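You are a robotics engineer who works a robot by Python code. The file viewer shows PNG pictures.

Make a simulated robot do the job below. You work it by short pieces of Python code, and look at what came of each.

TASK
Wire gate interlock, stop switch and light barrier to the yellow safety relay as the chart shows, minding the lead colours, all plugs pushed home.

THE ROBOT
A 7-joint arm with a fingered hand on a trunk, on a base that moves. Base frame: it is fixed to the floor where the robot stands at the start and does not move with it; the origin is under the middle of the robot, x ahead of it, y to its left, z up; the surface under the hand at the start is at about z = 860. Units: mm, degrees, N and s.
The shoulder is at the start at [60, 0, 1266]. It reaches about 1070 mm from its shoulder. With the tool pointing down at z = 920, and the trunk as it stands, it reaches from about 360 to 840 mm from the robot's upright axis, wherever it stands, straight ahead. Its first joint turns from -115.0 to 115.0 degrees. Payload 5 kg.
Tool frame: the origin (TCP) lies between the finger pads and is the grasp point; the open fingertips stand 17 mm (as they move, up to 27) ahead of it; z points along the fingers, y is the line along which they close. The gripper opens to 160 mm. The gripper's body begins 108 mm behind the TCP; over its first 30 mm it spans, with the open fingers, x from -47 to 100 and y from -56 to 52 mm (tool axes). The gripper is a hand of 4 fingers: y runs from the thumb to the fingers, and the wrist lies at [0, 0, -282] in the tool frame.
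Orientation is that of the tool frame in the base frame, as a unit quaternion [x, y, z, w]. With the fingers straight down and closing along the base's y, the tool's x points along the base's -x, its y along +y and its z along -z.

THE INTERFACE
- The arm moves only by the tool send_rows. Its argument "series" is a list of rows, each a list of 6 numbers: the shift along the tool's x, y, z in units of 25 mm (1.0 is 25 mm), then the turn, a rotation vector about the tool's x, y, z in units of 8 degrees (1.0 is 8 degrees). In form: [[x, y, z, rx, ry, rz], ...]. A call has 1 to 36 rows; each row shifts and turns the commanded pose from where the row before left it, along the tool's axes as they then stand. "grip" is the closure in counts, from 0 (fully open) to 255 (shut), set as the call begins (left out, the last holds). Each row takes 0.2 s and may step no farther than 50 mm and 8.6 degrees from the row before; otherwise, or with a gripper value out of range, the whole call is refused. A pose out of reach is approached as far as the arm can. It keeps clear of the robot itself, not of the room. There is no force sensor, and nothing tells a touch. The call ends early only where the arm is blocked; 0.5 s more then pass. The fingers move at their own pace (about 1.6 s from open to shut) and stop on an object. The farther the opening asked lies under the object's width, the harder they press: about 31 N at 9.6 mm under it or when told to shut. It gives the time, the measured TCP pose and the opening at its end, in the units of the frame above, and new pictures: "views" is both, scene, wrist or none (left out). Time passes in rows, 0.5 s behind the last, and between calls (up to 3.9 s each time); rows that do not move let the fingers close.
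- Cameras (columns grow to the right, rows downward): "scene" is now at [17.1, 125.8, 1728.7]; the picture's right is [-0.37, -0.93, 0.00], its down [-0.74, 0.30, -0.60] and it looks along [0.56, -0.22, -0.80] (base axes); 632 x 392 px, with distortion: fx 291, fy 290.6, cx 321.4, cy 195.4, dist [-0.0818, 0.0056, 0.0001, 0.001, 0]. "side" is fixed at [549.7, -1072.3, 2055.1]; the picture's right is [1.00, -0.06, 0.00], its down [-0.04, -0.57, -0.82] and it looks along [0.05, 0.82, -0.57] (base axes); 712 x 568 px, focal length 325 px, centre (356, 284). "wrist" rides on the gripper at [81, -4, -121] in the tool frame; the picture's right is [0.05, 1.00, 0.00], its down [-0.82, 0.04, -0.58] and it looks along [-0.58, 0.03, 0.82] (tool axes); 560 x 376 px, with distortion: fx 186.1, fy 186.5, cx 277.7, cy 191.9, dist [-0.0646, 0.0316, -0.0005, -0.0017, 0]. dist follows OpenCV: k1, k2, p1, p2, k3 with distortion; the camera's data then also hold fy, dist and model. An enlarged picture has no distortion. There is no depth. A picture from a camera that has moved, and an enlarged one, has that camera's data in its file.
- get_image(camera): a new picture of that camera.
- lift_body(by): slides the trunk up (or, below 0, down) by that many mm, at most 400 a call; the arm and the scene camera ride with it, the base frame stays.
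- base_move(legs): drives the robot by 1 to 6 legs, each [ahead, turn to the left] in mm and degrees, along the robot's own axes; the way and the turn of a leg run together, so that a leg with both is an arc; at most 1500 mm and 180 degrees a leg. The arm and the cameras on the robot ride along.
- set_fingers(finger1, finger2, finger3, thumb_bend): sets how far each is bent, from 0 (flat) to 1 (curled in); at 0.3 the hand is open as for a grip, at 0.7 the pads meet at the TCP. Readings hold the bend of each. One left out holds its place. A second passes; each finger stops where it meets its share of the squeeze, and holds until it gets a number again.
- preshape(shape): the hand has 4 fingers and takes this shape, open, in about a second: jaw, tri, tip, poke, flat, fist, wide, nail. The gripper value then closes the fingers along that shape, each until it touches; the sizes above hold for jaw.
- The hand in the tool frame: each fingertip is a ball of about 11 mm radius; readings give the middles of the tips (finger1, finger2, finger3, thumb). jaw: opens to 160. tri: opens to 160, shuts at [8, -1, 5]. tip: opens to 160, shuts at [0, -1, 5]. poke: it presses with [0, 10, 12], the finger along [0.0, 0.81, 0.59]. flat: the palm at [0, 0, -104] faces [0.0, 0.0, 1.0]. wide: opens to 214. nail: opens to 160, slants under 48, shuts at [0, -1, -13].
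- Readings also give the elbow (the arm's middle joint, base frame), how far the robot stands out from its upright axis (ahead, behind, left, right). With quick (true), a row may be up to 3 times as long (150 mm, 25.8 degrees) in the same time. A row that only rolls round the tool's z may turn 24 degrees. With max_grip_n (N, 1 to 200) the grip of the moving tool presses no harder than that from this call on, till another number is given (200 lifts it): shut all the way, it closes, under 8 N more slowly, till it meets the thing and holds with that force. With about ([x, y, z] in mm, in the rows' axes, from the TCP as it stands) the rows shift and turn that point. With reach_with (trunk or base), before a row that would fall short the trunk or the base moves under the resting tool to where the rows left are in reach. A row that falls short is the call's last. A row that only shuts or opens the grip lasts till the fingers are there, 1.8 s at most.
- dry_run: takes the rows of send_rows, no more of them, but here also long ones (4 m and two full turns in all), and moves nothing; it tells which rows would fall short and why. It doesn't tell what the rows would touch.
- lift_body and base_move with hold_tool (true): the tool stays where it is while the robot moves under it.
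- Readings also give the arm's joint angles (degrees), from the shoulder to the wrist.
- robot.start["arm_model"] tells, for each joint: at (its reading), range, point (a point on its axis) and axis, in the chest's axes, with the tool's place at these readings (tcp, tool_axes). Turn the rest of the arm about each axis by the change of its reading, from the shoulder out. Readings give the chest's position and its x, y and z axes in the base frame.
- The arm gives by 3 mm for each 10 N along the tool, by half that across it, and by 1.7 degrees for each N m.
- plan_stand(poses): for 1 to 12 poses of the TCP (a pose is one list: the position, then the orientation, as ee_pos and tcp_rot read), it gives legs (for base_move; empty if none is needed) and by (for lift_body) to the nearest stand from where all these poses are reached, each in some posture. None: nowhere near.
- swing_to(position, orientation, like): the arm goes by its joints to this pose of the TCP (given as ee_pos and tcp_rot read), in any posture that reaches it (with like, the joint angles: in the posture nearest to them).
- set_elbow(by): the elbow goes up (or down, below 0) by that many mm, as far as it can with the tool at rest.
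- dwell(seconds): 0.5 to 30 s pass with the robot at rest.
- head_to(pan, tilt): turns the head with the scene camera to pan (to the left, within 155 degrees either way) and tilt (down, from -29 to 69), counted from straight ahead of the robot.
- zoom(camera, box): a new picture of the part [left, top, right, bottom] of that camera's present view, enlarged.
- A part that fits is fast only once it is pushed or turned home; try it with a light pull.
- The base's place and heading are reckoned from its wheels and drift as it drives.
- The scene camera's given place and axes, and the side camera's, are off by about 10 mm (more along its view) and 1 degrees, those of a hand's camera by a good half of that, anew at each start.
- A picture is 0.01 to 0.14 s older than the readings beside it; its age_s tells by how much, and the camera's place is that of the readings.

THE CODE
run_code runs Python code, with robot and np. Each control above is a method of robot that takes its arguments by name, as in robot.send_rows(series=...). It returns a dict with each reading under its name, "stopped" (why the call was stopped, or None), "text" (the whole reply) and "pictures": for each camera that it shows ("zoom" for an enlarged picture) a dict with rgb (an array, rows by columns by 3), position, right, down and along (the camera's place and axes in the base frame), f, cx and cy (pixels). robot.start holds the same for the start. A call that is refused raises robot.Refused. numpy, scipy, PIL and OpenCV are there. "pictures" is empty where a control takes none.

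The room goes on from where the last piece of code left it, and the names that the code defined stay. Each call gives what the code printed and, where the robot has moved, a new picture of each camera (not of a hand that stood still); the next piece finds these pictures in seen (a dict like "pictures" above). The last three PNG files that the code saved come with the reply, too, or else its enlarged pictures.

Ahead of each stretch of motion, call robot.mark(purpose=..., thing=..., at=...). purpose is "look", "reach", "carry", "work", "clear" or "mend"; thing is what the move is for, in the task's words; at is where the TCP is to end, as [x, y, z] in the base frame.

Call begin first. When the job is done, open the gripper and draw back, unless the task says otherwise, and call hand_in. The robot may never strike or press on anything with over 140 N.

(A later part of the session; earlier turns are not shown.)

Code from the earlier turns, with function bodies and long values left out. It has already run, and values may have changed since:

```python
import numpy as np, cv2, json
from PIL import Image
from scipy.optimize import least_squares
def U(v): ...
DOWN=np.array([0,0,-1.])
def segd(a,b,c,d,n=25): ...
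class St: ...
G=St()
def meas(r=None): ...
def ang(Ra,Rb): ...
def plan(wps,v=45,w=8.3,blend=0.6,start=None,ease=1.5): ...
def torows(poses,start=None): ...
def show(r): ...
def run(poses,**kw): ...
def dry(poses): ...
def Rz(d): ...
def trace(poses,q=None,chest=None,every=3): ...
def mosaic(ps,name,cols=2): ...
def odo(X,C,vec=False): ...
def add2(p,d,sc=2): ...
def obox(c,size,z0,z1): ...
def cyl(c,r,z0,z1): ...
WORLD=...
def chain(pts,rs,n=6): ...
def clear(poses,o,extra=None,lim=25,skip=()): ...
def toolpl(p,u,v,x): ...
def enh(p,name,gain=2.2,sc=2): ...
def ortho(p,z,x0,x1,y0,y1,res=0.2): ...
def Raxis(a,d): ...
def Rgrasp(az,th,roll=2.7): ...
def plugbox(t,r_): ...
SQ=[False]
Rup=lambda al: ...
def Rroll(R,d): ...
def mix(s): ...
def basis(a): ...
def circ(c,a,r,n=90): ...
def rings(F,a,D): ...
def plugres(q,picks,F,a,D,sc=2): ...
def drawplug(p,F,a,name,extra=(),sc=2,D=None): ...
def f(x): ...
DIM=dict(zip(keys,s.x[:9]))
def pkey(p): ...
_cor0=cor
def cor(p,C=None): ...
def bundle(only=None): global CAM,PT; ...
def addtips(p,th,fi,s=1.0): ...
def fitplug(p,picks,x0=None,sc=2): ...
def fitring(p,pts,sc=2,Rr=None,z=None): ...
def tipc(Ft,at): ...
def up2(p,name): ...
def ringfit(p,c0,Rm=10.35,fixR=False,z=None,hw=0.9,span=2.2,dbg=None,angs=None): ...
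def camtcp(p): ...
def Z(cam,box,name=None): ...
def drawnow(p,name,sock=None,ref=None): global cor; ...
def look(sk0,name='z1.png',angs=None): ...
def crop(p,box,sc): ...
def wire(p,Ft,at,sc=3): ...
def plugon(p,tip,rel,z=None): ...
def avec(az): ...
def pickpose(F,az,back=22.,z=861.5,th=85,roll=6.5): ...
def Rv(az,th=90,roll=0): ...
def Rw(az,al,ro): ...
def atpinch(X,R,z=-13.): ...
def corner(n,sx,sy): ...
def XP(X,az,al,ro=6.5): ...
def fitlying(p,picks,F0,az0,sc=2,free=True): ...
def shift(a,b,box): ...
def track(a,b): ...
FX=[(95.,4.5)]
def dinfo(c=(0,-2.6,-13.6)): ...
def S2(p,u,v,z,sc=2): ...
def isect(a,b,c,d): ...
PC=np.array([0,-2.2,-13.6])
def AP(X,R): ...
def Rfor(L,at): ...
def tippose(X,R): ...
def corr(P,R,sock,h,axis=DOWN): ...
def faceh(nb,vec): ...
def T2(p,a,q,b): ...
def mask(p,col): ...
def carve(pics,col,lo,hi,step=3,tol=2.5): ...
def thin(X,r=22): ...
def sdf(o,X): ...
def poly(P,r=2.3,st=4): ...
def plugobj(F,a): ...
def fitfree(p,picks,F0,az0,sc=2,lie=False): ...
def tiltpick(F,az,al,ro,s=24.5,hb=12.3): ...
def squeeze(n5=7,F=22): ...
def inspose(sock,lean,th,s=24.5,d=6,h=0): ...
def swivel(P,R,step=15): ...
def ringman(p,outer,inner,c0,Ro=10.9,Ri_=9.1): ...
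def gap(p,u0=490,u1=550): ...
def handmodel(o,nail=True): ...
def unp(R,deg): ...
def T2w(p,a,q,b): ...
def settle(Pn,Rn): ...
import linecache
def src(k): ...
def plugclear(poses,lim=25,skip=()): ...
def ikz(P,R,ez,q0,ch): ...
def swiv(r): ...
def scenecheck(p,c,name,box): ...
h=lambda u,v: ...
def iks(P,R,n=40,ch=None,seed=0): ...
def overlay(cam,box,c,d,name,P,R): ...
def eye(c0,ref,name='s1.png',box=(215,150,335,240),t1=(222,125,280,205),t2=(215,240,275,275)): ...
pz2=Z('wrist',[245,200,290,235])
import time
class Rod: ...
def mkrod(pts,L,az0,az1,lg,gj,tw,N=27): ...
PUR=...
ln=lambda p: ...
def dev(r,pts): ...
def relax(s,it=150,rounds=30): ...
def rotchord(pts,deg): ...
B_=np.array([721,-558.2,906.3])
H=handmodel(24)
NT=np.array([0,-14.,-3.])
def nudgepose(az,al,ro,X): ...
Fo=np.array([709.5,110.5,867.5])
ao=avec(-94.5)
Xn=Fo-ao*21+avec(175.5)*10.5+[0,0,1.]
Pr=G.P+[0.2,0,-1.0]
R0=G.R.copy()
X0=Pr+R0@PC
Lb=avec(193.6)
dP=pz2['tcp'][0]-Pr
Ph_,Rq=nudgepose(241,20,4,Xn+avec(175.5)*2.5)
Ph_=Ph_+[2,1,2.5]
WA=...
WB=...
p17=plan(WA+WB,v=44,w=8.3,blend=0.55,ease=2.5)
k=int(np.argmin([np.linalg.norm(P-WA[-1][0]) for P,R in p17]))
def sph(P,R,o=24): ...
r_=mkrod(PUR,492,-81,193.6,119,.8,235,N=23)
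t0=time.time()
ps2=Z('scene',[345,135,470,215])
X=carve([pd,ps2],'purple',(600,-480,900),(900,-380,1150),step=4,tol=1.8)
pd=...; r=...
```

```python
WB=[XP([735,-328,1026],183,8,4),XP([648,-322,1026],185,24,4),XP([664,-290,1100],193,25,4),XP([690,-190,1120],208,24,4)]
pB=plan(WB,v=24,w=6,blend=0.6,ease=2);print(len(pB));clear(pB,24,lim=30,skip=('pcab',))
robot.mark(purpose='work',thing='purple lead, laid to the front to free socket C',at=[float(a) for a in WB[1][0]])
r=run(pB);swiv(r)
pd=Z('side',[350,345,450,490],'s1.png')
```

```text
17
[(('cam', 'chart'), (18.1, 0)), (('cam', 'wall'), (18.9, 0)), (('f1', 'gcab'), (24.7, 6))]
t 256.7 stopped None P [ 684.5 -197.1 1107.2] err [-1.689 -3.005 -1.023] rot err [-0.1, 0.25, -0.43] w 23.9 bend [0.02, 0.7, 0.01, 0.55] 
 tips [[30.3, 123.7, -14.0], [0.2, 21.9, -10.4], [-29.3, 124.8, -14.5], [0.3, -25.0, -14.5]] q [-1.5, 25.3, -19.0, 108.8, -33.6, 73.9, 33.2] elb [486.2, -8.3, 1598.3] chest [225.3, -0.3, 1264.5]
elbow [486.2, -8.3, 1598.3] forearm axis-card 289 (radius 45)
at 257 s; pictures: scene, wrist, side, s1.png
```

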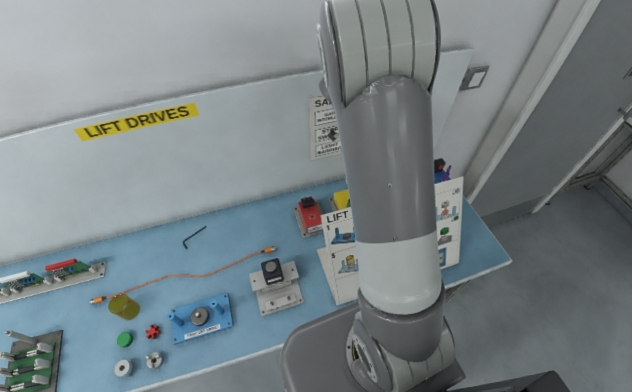

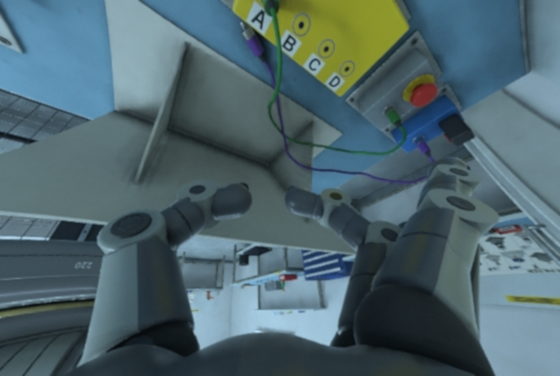

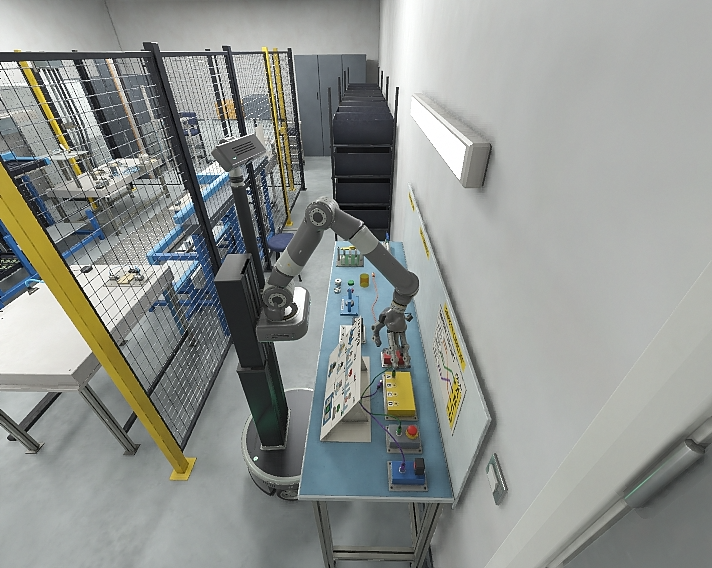

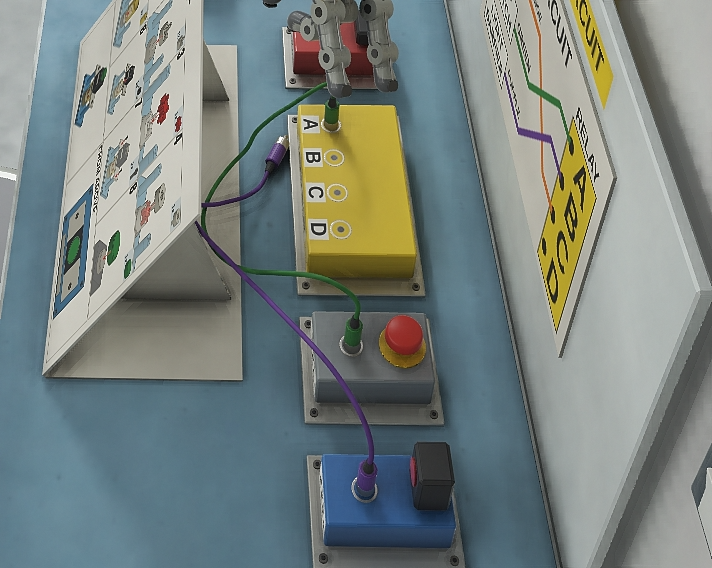

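```python
pm1=Z('wrist',[200,0,450,200]);up2(pm1,'s1.png')
pm2=Z('side',[355,368,405,425],'s2.png')
pm3=Z('wrist',[215,0,315,90]);up2(pm3,'s3.png')
```

```text
at 257 s; pictures: s1.png, s2.png, s3.png
```

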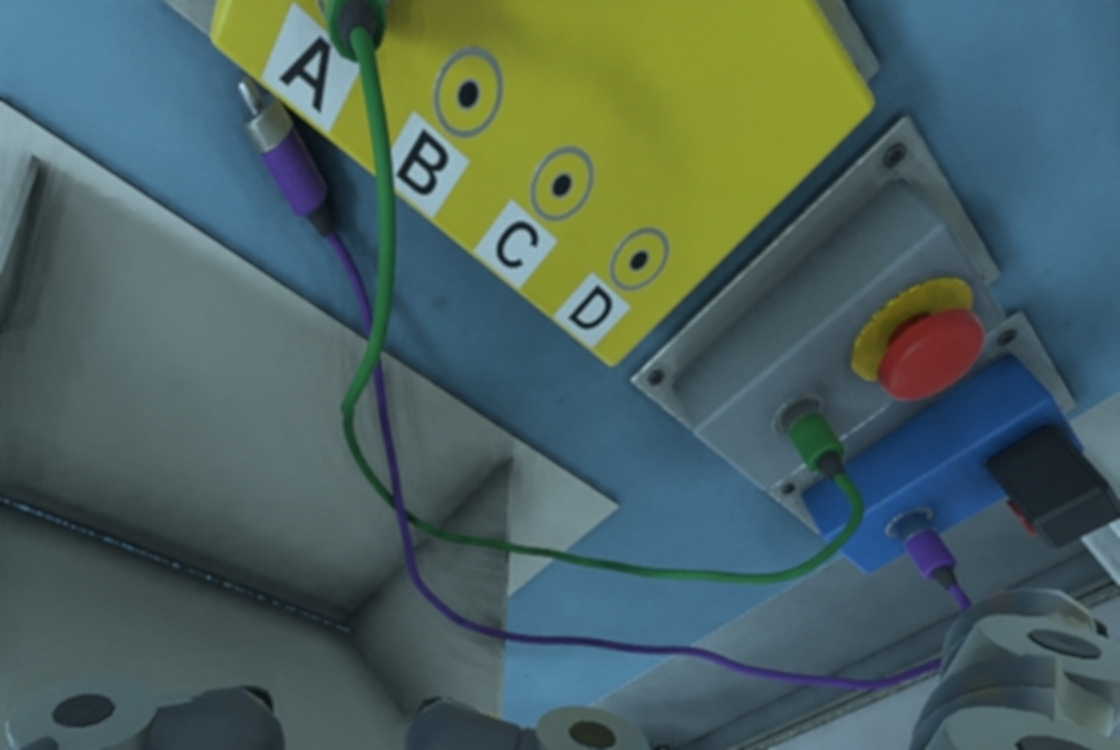

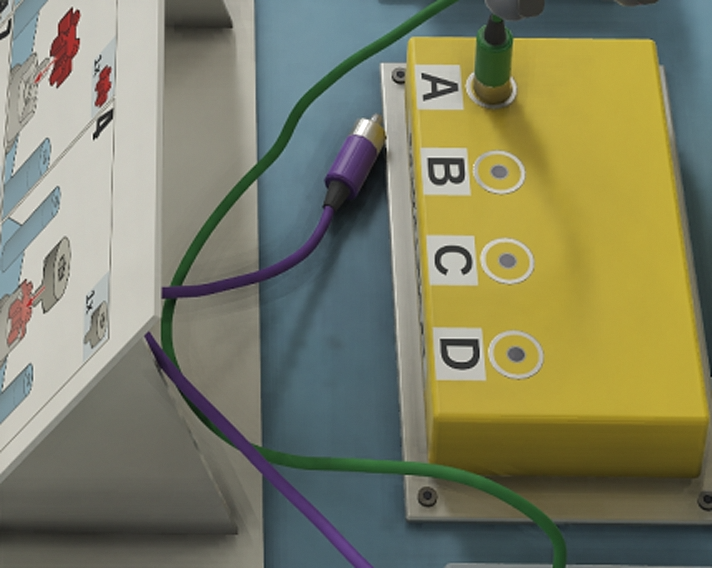

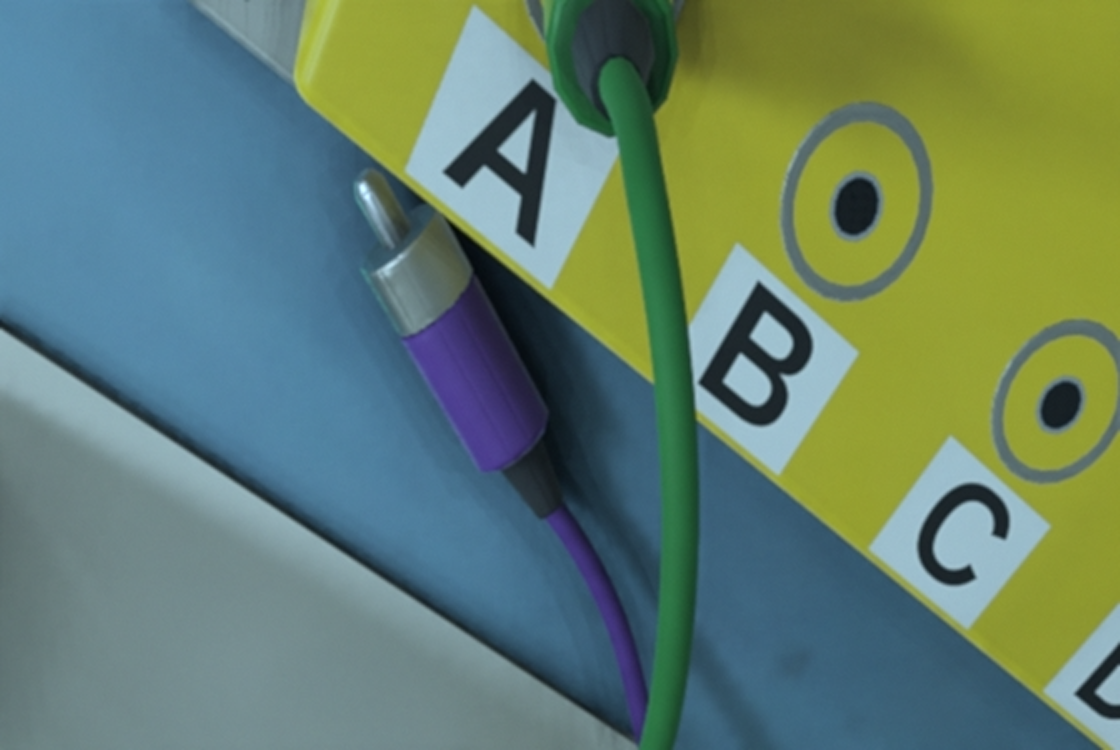

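```python
import re
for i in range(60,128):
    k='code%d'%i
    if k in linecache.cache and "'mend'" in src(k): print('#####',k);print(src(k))
a=Z('side',[396,460,410,476]);b=Z('side',[392,423,406,439]);c=Z('side',[387,368,401,384])
Image.fromarray(np.hstack([x['rgb'][:,130:580] for x in(a,b,c)])).save('s1.png')
```

```text
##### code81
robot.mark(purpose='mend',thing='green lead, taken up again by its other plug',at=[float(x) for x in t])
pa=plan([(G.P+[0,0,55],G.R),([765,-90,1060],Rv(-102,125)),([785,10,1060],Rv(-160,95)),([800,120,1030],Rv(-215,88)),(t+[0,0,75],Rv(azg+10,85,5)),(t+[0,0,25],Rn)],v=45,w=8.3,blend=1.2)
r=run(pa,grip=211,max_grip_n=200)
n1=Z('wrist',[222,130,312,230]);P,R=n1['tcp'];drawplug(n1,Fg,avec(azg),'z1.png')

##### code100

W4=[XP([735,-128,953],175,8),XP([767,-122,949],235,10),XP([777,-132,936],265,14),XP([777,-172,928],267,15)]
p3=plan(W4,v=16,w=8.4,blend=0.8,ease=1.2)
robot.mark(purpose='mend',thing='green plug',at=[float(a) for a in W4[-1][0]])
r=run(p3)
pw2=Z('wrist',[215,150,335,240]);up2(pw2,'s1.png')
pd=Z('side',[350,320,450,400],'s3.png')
at 257 s; pictures: s1.png
```

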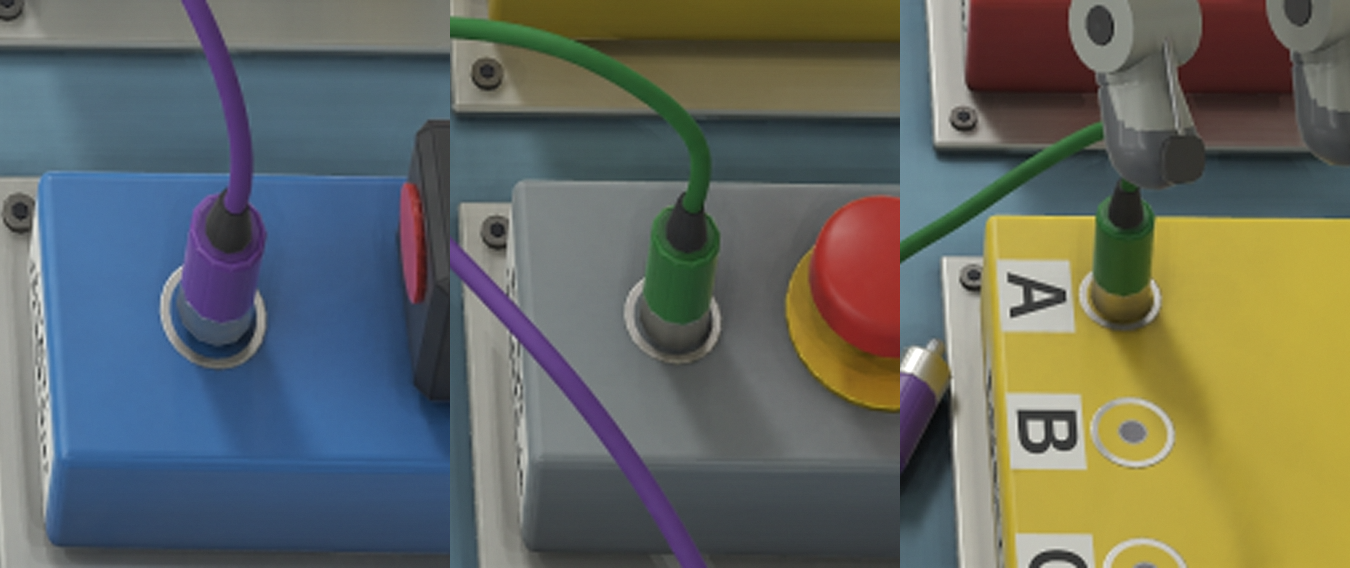

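```python
pd=Z('side',[350,355,440,480]);pwc=Z('wrist',[200,0,480,210])
X=carve([pd,pwc],'purple',(570,-570,860),(760,-160,1080),step=3,tol=1.5);print('pur',thin(X[np.argsort(X[:,1])],25).round(0).tolist())
X=carve([pd,pwc],'green',(570,-440,880),(770,-150,1080),step=3,tol=1.5);print('grn',thin(X[np.argsort(X[:,1])],25).round(0).tolist())
print('p1',T2(pm2,(378,117),pm3,h(368,178)),T2(pm2,(331,207),pm3,h(550,512)))
for k in('card','table','lamp','wall','post','cup','allen'): print(k,[np.round(x,1).tolist() if not isinstance(x,str) else x for x in WORLD[k][:3]] if WORLD[k][0]!='pts' else (WORLD[k][1].min(0),WORLD[k][1].max(0)))
SQ[0]=False
for th in(55,60):
  for a in(195,205,215):
    P_,R_=inspose(B_+[0,0,3],a,th,s=25,d=5);print(th,a,iks(P_,R_,n=12)[:2],end=' ');clear([(P_,R_)],26,lim=20,skip=('pcab',))
```

```text
pur [[721.0, -558.0, 928.0], [722.0, -557.0, 960.0], [725.0, -541.0, 964.0], [728.0, -535.0, 940.0], [725.0, -518.0, 948.0], [700.0, -513.0, 1008.0], [686.0, -492.0, 1013.0], [673.0, -472.0, 1010.0], [660.0, -451.0, 1003.0], [650.0, -431.0, 995.0], [595.0, -333.0, 972.0], [606.0, -321.0, 984.0], [599.0, -281.0, 901.0], [605.0, -278.0, 923.0], [603.0, -276.0, 867.0], [620.0, -263.0, 902.0], [634.0, -251.0, 887.0], [662.0, -225.0, 869.0], [675.0, -211.0, 882.0], [682.0, -210.0, 912.0], [673.0, -206.0, 862.0], [689.0, -190.0, 886.0], [689.0, -181.0, 870.0]]
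grn [[732.0, -430.0, 948.0], [732.0, -428.0, 920.0], [728.0, -419.0, 977.0], [738.0, -411.0, 931.0], [736.0, -404.0, 944.0], [704.0, -411.0, 989.0], [681.0, -398.0, 979.0], [660.0, -386.0, 964.0], [732.0, -392.0, 940.0], [642.0, -372.0, 948.0], [628.0, -359.0, 936.0], [613.0, -340.0, 926.0], [602.0, -297.0, 922.0], [726.0, -284.0, 1063.0], [608.0, -269.0, 920.0], [620.0, -261.0, 938.0], [637.0, -261.0, 968.0], [652.0, -256.0, 990.0], [615.0, -249.0, 909.0], [716.0, -254.0, 1064.0], [610.0, -247.0, 888.0], [693.0, -250.0, 1038.0], [670.0, -250.0, 1014.0], [660.0, -248.0, 1001.0], [629.0, -243.0, 935.0], [631.0, -234.0, 917.0], [651.0, -222.0, 936.0], [669.0, -213.0, 960.0], [697.0, -204.0, 977.0], [720.0, -193.0, 984.0], [737.0, -182.0, 982.0], [747.0, -176.0, 928.0], [747.0, -174.0, 948.0]]
p1 (array([ 704.005, -155.638,  866.839]), [0.9, 0.9]) (array([ 677.231, -202.718,  868.924]), [1.5, 1.5])
card ['box', [530.4, -215.0, 997.5], [148.8, 210.0, 4.0]]
table ['box', [700.0, 200.0, 829.8], [450.0, 850.0, 29.8]]
lamp ['box', [940.0, 150.0, 1845.0], [55.0, 450.0, 55.0]]
wall ['box', [987.6, 81.0, 1057.5], [50.0, 850.0, 257.5]]
post ['cyl', [576.3, 316.9, 904.0], 11]
cup ['cyl', [680.0, 578.0, 896.0], 29]
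allen ['box', [870.0, 351.5, 862.0], [45.0, 3.0, 2.5]]
55 195 [[70, 67, 0, 75, -89, -68, 154], [70, 67, 0, 75, 54, 68, -64]] [(('thumb', 'plugP'), (4.4, 0)), (('f2', 'plugP'), (6.2, 0)), (('thumb', 'bluebox'), (17.0, 0)), (('f2', 'bluebox'), (17.1, 0))]
55 205 [[71, 72, 0, 64, -95, -79, 161], [71, 72, 0, 64, 41, 79, -64]] [(('thumb', 'plugP'), (4.4, 0)), (('f2', 'plugP'), (6.2, 0)), (('thumb', 'bluebox'), (17.0, 0)), (('f2', 'bluebox'), (17.1, 0))]
55 215 [[70, 79, 0, 50, -97, -92, 169], [70, 79, 0, 50, 28, 92, -65]] [(('thumb', 'plugP'), (4.4, 0)), (('f2', 'plugP'), (6.2, 0)), (('thumb', 'bluebox'), (17.0, 0)), (('f2', 'bluebox'), (17.1, 0))]
60 195 [[71, 70, 0, 74, -83, -73, 152], [71, 70, 0, 74, 56, 73, -69]] [(('thumb', 'plugP'), (4.4, 0)), (('f2', 'plugP'), (6.2, 0)), (('thumb', 'bluebox'), (16.9, 0)), (('f2', 'bluebox'), (17.2, 0))]
60 205 [[72, 75, 0, 62, -89, -84, 161], [72, 75, 0, 62, 42, 84, -68]] [(('thumb', 'plugP'), (4.4, 0)), (('f2', 'plugP'), (6.2, 0)), (('thumb', 'bluebox'), (16.9, 0)), (('f2', 'bluebox'), (17.2, 0))]
60 215 [[71, 82, 0, 46, -92, -97, 171], [71, 82, 0, 46, 29, 97, -68]] [(('thumb', 'plugP'), (4.4, 0)), (('f2', 'plugP'), (6.2, 0)), (('thumb', 'bluebox'), (16.9, 0)), (('f2', 'bluebox'), (17.2, 0))]
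at 257 s; pictures: 547_zoom.png, 548_zoom.png
```

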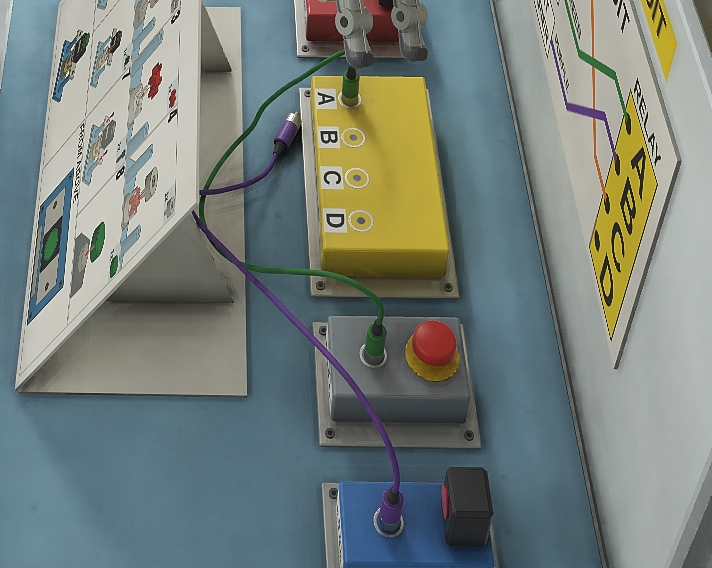

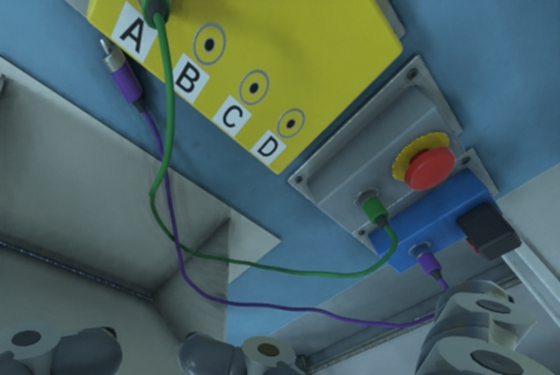

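```python
WORLD['pcab']=poly([(721,-558,940),(722,-555,970),(715,-535,995),(700,-513,1008),(673,-472,1010),(650,-431,995),(615,-375,975),(585,-325,955),(600,-282,925),(620,-263,902),(650,-240,880),(677,-203,869)],3)
WORLD['gcab']=poly([(751,-173,940),(750,-173,965),(737,-182,983),(720,-193,985),(697,-204,977),(669,-213,960),(651,-222,936),(629,-243,925),(608,-269,918),(602,-297,920),(613,-340,926),(642,-372,948),(660,-386,964),(681,-398,979),(704,-411,989),(728,-421,977),(733,-428,945)],4)
WORLD.pop('plugB');WORLD['plugP']=plugobj(B_+[0,0,3],DOWN)
Pg,Rg=inspose(B_+[0,0,3],203,57,s=24.5,d=5);Lb=avec(199.6);Pg=Pg+[1.2,1.5,1.5]
Phv=Pg+Lb*24+[0,0,7]
W18=[XP([722,-340,1135],205,5,3),XP([715,-500,1100],202,-25,1),(Pg+Lb*45+[0,-8,85],unp(Rg,10)),(Phv,Rg)]
p18=plan(W18,v=42,w=8,blend=0.7,ease=2.2);print(len(p18));SQ[0]=False;clear(p18,27,lim=30);q=trace(p18,every=3);dry(p18)
```

```text
15
[(('f2', 'plugP'), (12.8, 14)), (('thumb', 'plugP'), (12.8, 14)), (('thumb', 'pcab'), (17.9, 14)), (('f2', 'pcab'), (18.2, 14)), (('f2', 'bluebox'), (25.3, 14)), (('thumb', 'bluebox'), (25.3, 14))]
0 [ 688. -203. 1109.] [ -1.  25. -19. 108. -33.  73.  32.] e0.0 elb [ 482.  -11. 1600.] card 84
3 [ 712. -304. 1118.] [ 10.  27. -25. 102. -17.  65.  13.] e0.0 elb [ 484.  -53. 1595.] card 114
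6 [ 721. -419. 1105.] [ 26.  34. -29.  94.  13.  64. -19.] e0.0 elb [ 496. -126. 1566.] card 125
9 [ 709. -524. 1064.] [ 44.  49. -30.  82.  39.  79. -52.] e0.0 elb [ 496. -235. 1492.] card 138
12 [ 698. -570.  969.] [ 57.  69. -27.  69.  54.  95. -72.] e0.0 elb [ 471. -325. 1371.] card 184
14 [ 706. -564.  935.] [ 59.  74. -25.  67.  57.  97. -76.] e0.0 elb [ 469. -336. 1336.] card 161
15 every row is in reach
fingertips at the last pose, as now bent (base frame): [[751.0, -681.0, 967.0], [703.0, -589.0, 941.0], [719.0, -693.0, 918.0], [685.0, -546.0, 942.0]]
at 257 s; pictures: scene, wrist, side
```

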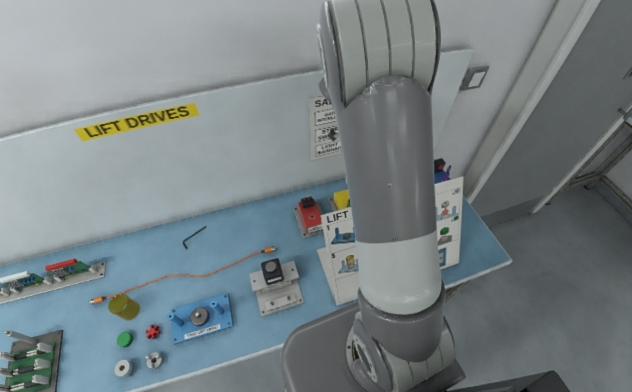

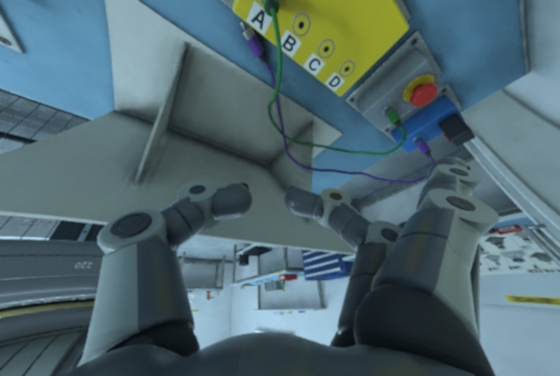

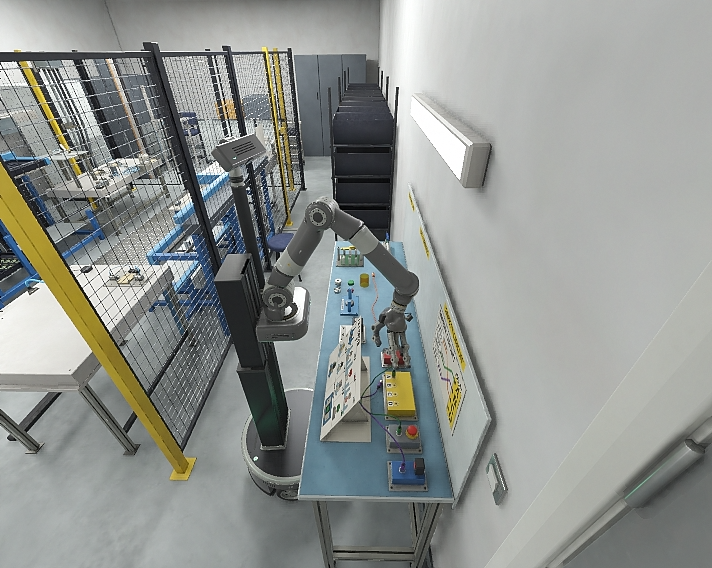

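```python
robot.mark(purpose='mend',thing='purple lead, taken up again by its loose plug in the light barrier',at=[float(a) for a in Pg])
r=run(p18);swiv(r)
pw2=Z('wrist',[215,110,335,220]);up2(pw2,'s1.png');print(pw2['tcp'][0])
pg=Z('side',[394,456,412,478],'s2.png')
```

```text
t 260.1 stopped None P [ 703.6 -566.5  934.1] err [-2.292 -2.401 -0.956] rot err [-0.14, 0.26, -0.12] w 23.9 bend [0.02, 0.7, 0.01, 0.55] 
 tips [[30.3, 123.7, -14.0], [0.2, 21.9, -10.4], [-29.3, 124.8, -14.5], [0.3, -25.0, -14.5]] q [80.5, 72.0, 13.2, 66.3, 31.7, 72.4, -59.1] elb [356.6, -375.2, 1347.6] chest [225.1, -0.3, 1264.7]
elbow [356.6, -375.2, 1347.6] forearm axis-card 212 (radius 45)
[ 703.333 -568.824  932.186]
at 260 s; pictures: scene, wrist, side, s1.png, s2.png
```

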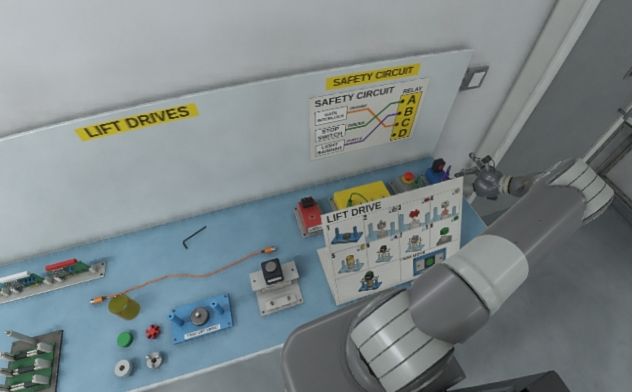

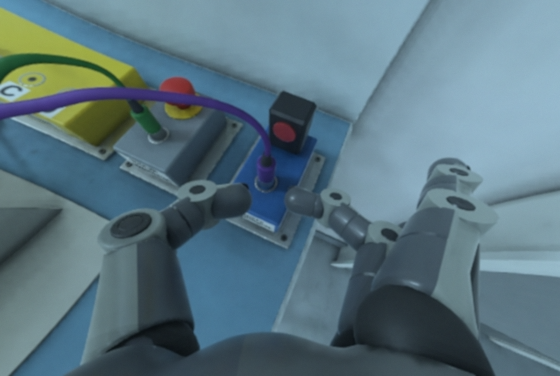

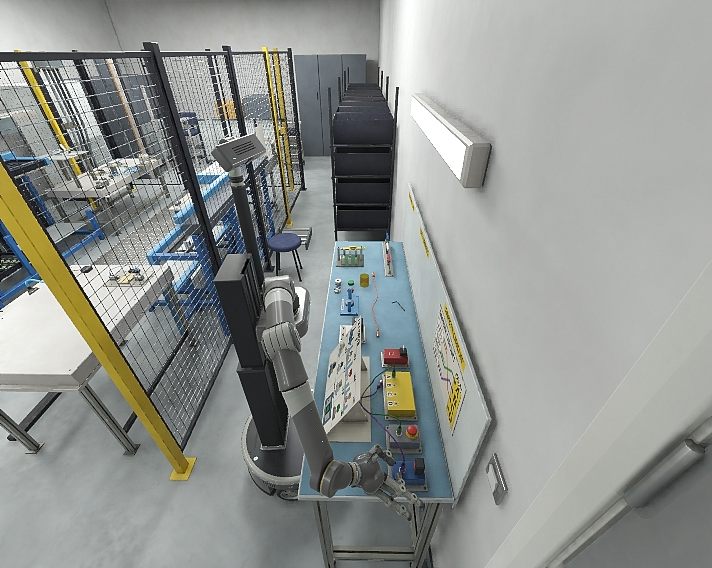

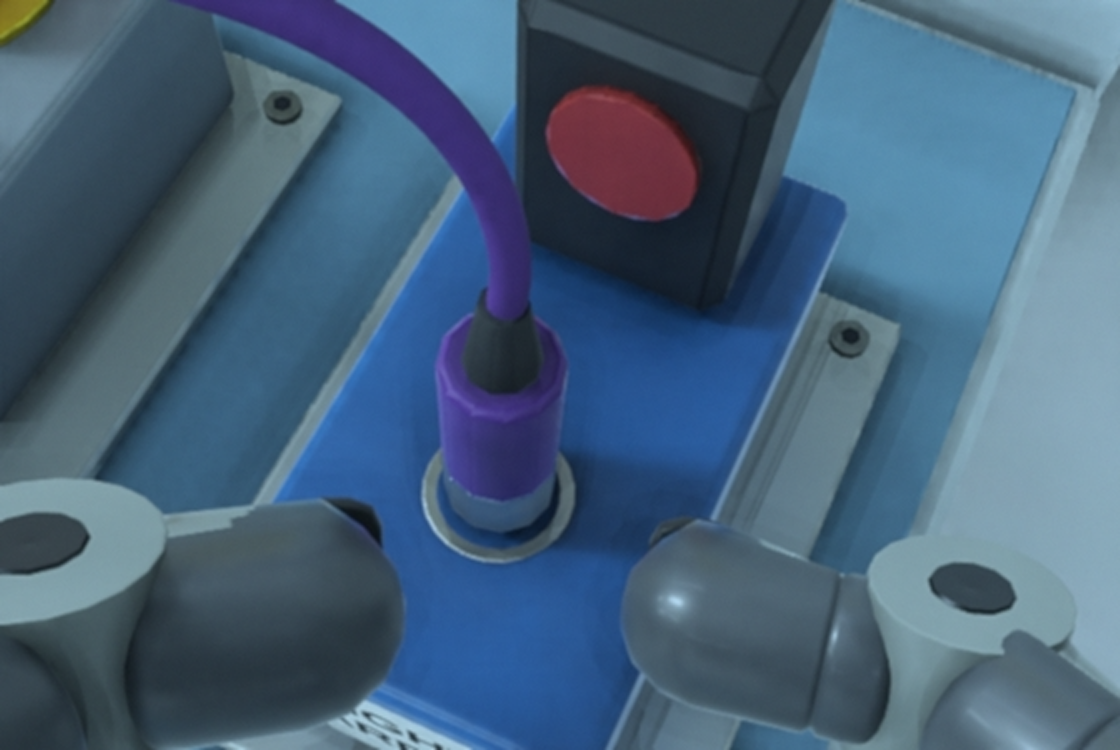

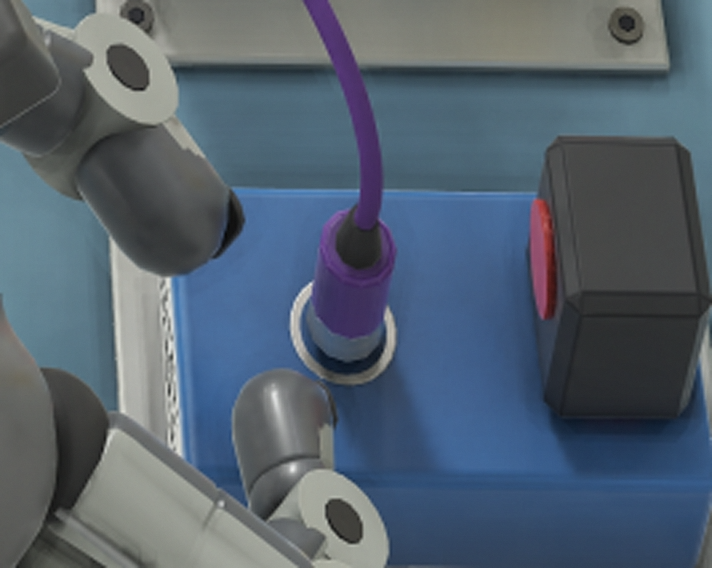

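```python
P,R=pw2['tcp'];cg,*i_=ringfit(pw2,S2(pw2,499,494,906.3),Rm=10.0,fixR=True);print('blue',cg,i_)
picks=dict(sil=[(436,375),(567,370),(443,460),(557,455)],junc=[(452,478),(472,496),(498,501),(525,496),(548,481)],front=[(452,510),(475,528),(497,533),(525,526),(545,510)],back=[(450,405),(475,420),(505,424),(540,415),(560,397)],rel=[(508,322)],rel0=[(502,394)])
q=_cor0(pw2)
def un(x): return np.r_[cg[:2]+x[3:5],cg[2]+x[0]],U([x[1],x[2],-1])
s=least_squares(lambda x:np.r_[plugres(q,picks,*un(x),DIM,2),x[3:5]*1.5,x[1:3]*10],[3,0,0,0,0],loss='soft_l1',f_scale=.2);Fw,aw=un(s.x);print(s.x,np.sqrt(np.mean(s.fun**2)))
dc=G.P-P;print(dc)
Pg0,Rg=inspose(np.r_[cg[:2],cg[2]+2.5],203,57,s=24.5,d=5);print(Pg0,'plug in tool',Rg.T@(cg+[0,0,2.5]-Pg0))
drawplug(pw2,Fw,aw,'s1.png',[(circ(cg,DOWN,10),(0,255,255))]) if False else None
WORLD['plugP']=plugobj(np.r_[cg[:2],cg[2]+2.5],DOWN)
clear([(P*(1-t)+Pg0*t,Rg) for t in np.linspace(0,1,8)],24,lim=15)
```

```text
blue [ 720.946 -559.699  907.132] [10.0, 59, 0.051]
[ 3.59   0.015  0.023  0.056 -0.088] 0.17411406599700177
[2.559 4.724 2.871]
[ 727.246 -559.047  926.888] plug in tool [-17.824  -1.5     4.237]
[(('thumb', 'plugP'), (3.5, 7)), (('f2', 'plugP'), (5.2, 7)), (('thumb', 'pcab'), (8.0, 7)), (('f2', 'pcab'), (12.8, 7))]
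at 260 s; pictures: none, as the robot has not moved
```

```python
Pg=G.P+(Pg0+[0,0,0.8]-P)
r=run(plan([(Pg,Rg)],v=10,blend=0,ease=1.2))
pw3=Z('wrist',[215,150,335,240]);up2(pw3,'s2.png');P,R=pw3['tcp'];c2,*i_=ringfit(pw3,cg,Rm=10.0,fixR=True);ft=R.T@(c2+[0,0,3.3]-P);print('plug face in tool',ft,i_)
if abs(ft[1]+1.5)<2.2 and np.linalg.norm(ft[[0,2]]-[-17.8,4.2])<3:
    r=squeeze(5)
    pw2=Z('wrist',[215,150,335,240]);up2(pw2,'s1.png');print(pw2['tcp'][0])
```

```text
t 261.2 stopped None P [ 727.6 -556.7  931.6] err [-2.205 -2.377  1.041] rot err [-0.04, 0.27, -0.07] w 23.9 bend [0.02, 0.7, 0.01, 0.55] 
 tips [[30.3, 123.7, -14.0], [0.2, 21.9, -10.4], [-29.3, 124.8, -14.5], [0.3, -25.0, -14.5]] q [78.6, 72.3, 13.8, 66.5, 33.2, 70.1, -57.9] elb [370.4, -371.6, 1349.0] chest [225.2, -0.4, 1264.7]
plug face in tool [-18.378  -1.384   4.932] [10.0, 59, 0.049]
t 263.2 stopped None P [ 727.6 -558.2  931.1] err [-2.205 -3.877  0.541] rot err [-0.04, 0.27, -0.07] w 8.8 bend [0.22, 0.73, 0.2, 0.58] 
 tips [[29.5, 100.6, 1.5], [0.4, 13.5, -12.0], [-29.7, 101.6, -0.3], [-0.1, -19.1, -14.2]] q [78.7, 72.2, 13.8, 66.6, 33.3, 70.1, -58.0] elb [369.0, -370.6, 1344.4] chest [225.1, -0.4, 1264.7]
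t 264.3 stopped None P [ 727.5 -558.4  931.4] err [-2.305 -4.077  0.841] rot err [-0.04, 0.27, -0.07] w 6.4 bend [0.28, 0.73, 0.28, 0.58] 
 tips [[30.3, 93.7, 5.2], [-0.2, 12.3, -10.8], [-30.2, 92.3, 4.9], [-0.4, -18.3, -13.9]] q [78.7, 72.2, 13.8, 66.6, 33.3, 70.1, -58.0] elb [369.0, -370.6, 1344.4] chest [225.1, -0.4, 1264.7]
[ 726.47  -557.336  929.752]
at 264 s; pictures: scene, wrist, side, s2.png, s1.png
```

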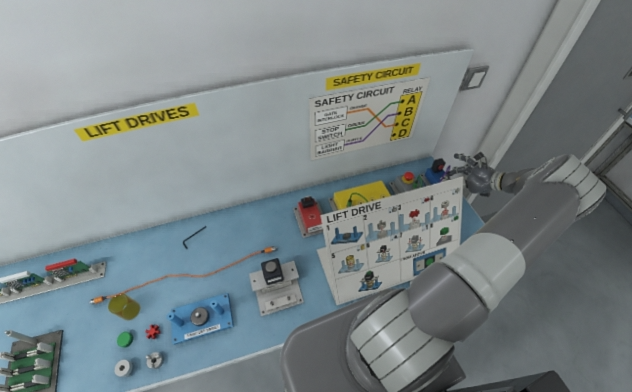

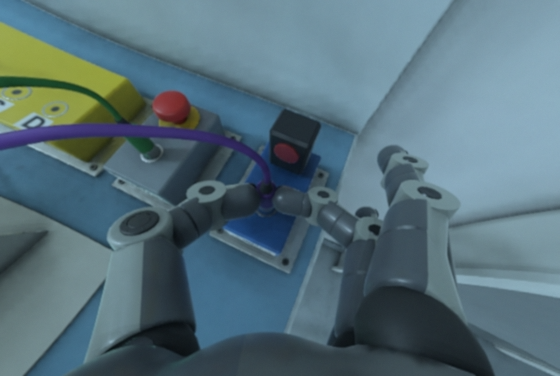

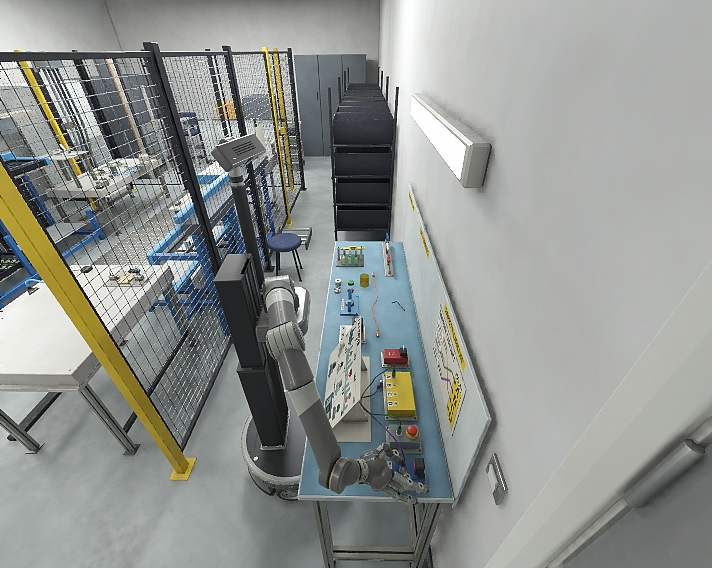

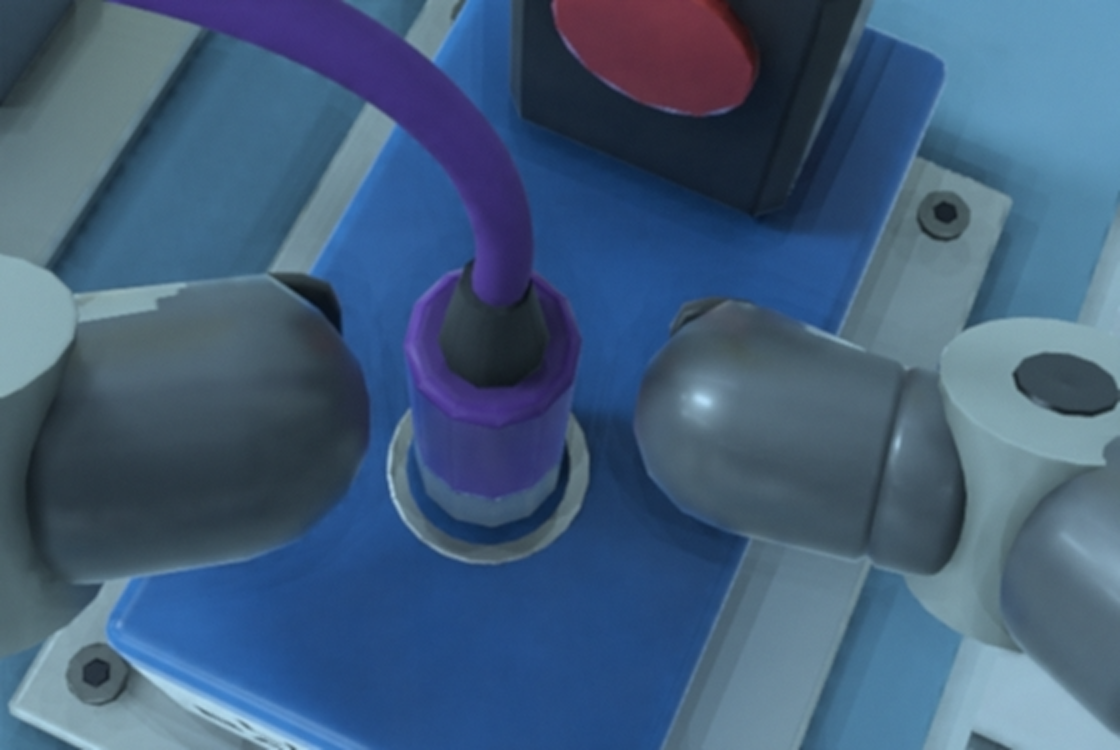

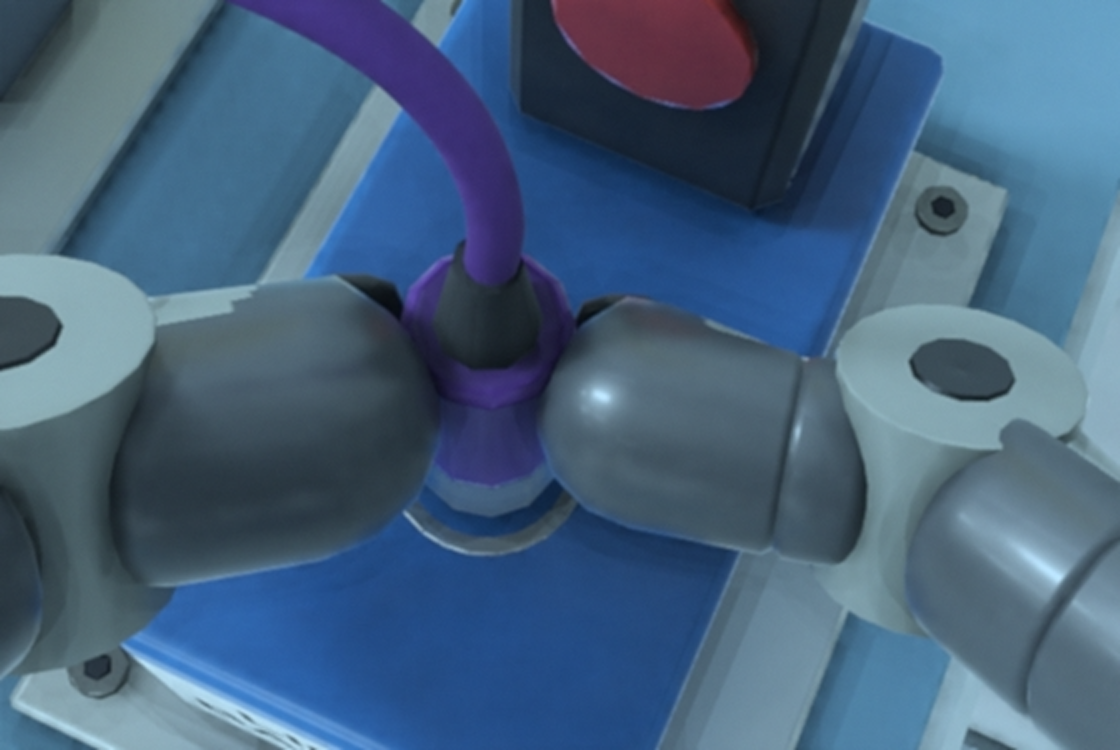

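```python
picks=dict(sil=[(403,325),(574,325)],junc=[(440,468),(465,482),(492,487),(520,481),(543,468)],front=[(432,488),(462,511),(492,517),(524,508),(548,486)],back=[(440,385),(462,401),(492,407),(530,398),(552,378)],rel=[(492,286),(465,270),(521,268)],rel0=[(490,368),(445,345),(535,345)])
Ft,at=fitplug(pw2,picks,[-18,-1,5,.57,0]);dinfo((0,-3,-12.4));P,R=pw2['tcp'];print('from socket',R.T@(c2+[0,0,3.3]-P),R.T@DOWN)
Ft=R.T@(c2+[0,0,3.3]-P)*.5+Ft*.5
SQ[0]=True;FX[0]=(93,5);WORLD.pop('plugP')
Pc=G.P+[0,-1.2,0];R0=G.R.copy()
W19=[(Pc+[0,0,45],R0),XP([718,-520,1100],215,-42,1),XP([706,-440,1220],248,-18,3),XP([702,-398,1330],272,-4,4),XP([705,-392,1430],276,0,4)]
p19=[(Pc+[0,0,z],R0) for z in(2,6,12)]+plan(W19,v=26,w=6,blend=0.9,ease=2,start=(Pc+[0,0,12],R0));print(len(p19));clear(p19[3:],14,lim=30,skip=('pcab',));q=trace(p19,every=4);dry(p19)
```

```text
F tool [-22.338  -1.239  11.009] axis [-0.853, -0.003, 0.523] theta 58.5 at x=0 [ 0.    -1.161 -2.681] rms 0.15
s -31.3 d [4.3 1.9 7.1]
from socket [-17.361  -0.888   5.322] [-0.834 -0.     0.551]
26
[(('f2', 'sensor'), (27.1, 0))]
0 [ 730. -556.  933.] [ 79.  72.  14.  67.  33.  70. -58.] e0.0 elb [ 369. -371. 1346.] card 192
4 [ 730. -554.  968.] [ 79.  68.  14.  69.  32.  71. -56.] e0.0 elb [ 367. -364. 1375.] card 189
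8 [ 727. -524. 1066.] [ 75.  55.  15.  71.  14.  78. -49.] e0.0 elb [ 381. -326. 1455.] card 155
12 [ 718. -479. 1145.] [ 70.  44.  16.  72.  -5.  87. -52.] e0.0 elb [ 396. -277. 1515.] card 139
16 [ 709. -434. 1219.] [ 65.  34.  19.  74. -22.  94. -59.] e0.0 elb [ 402. -220. 1564.] card 151
20 [ 705. -400. 1315.] [ 61.  24.  21.  74. -33. 100. -73.] e0.0 elb [ 389. -162. 1603.] card 219
24 [ 707. -392. 1411.] [ 59.  22.  22.  63. -43. 115. -83.] e0.0 elb [ 391. -147. 1609.] card 306
25 [ 707. -392. 1417.] [ 59.  22.  22.  62. -44. 116. -83.] e0.0 elb [ 392. -147. 1609.] card 312
26 every row is in reach
fingertips at the last pose, as now bent (base frame): [[798.0, -353.0, 1418.0], [720.0, -392.0, 1429.0], [803.0, -413.0, 1418.0], [689.0, -395.0, 1430.0]]
at 264 s; pictures: scene, wrist, side
```

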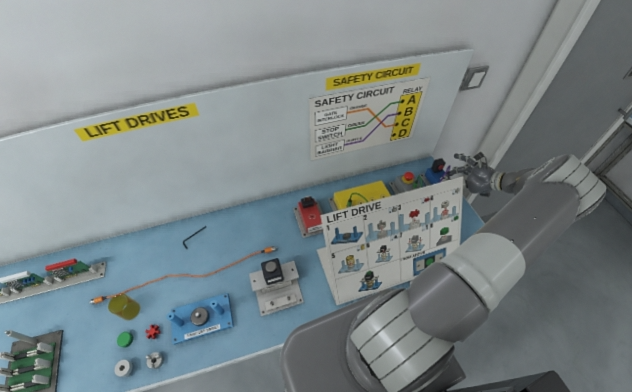

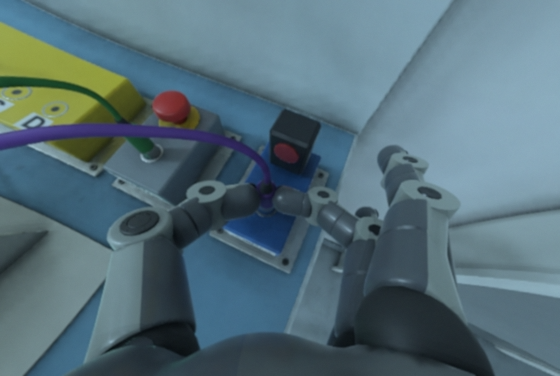

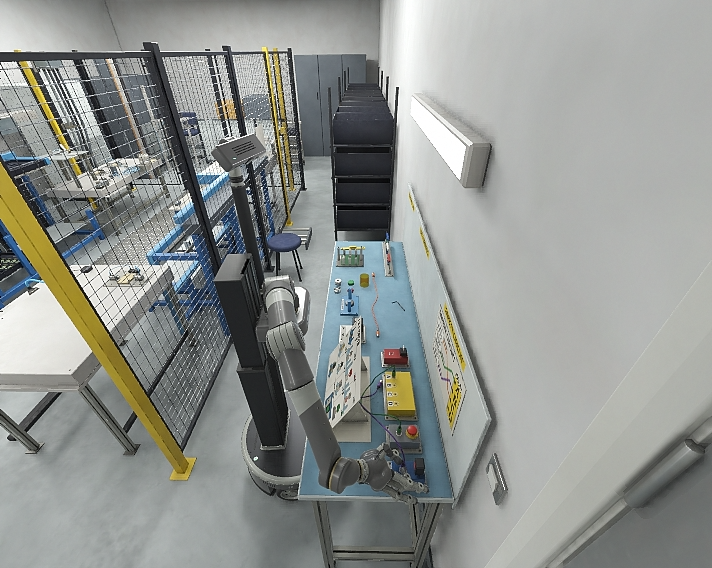

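```python
Ft=R.T@(c2+[0,0,3.3]-P)+np.array([-0.3,0,0.4]);at=U(R.T@DOWN)
robot.mark(purpose='mend',thing='purple lead, lifted out and carried to relay socket B',at=[748,-210,925])
pref=pw2;r=run([(Pc+[0,0,z],R0) for z in(2,6,12,20)])
pw2=Z('wrist',[215,150,335,240]);up2(pw2,'s1.png');print(shift(pref,pw2,(218,140,275,200)),shift(pref,pw2,(225,225,270,255)))
```

```text
t 265.7 stopped None P [ 729.4 -557.   948.9] err [-0.405 -1.477 -1.659] rot err [-0.05, 0.33, -0.08] w 0.0 bend [0.21, 0.77, 0.2, 0.87] 
 tips [[30.2, 101.7, 1.5], [-0.6, 4.6, -15.1], [-29.7, 103.0, 1.1], [0.6, -12.8, -15.2]] q [78.8, 70.1, 13.8, 67.9, 33.2, 70.5, -57.3] elb [369.1, -369.8, 1361.0] chest [225.1, -0.5, 1264.7]
(4.0, -20.0, 0.53) (-20.0, 19.75, 0.51)
at 266 s; pictures: scene, wrist, side, s1.png
```

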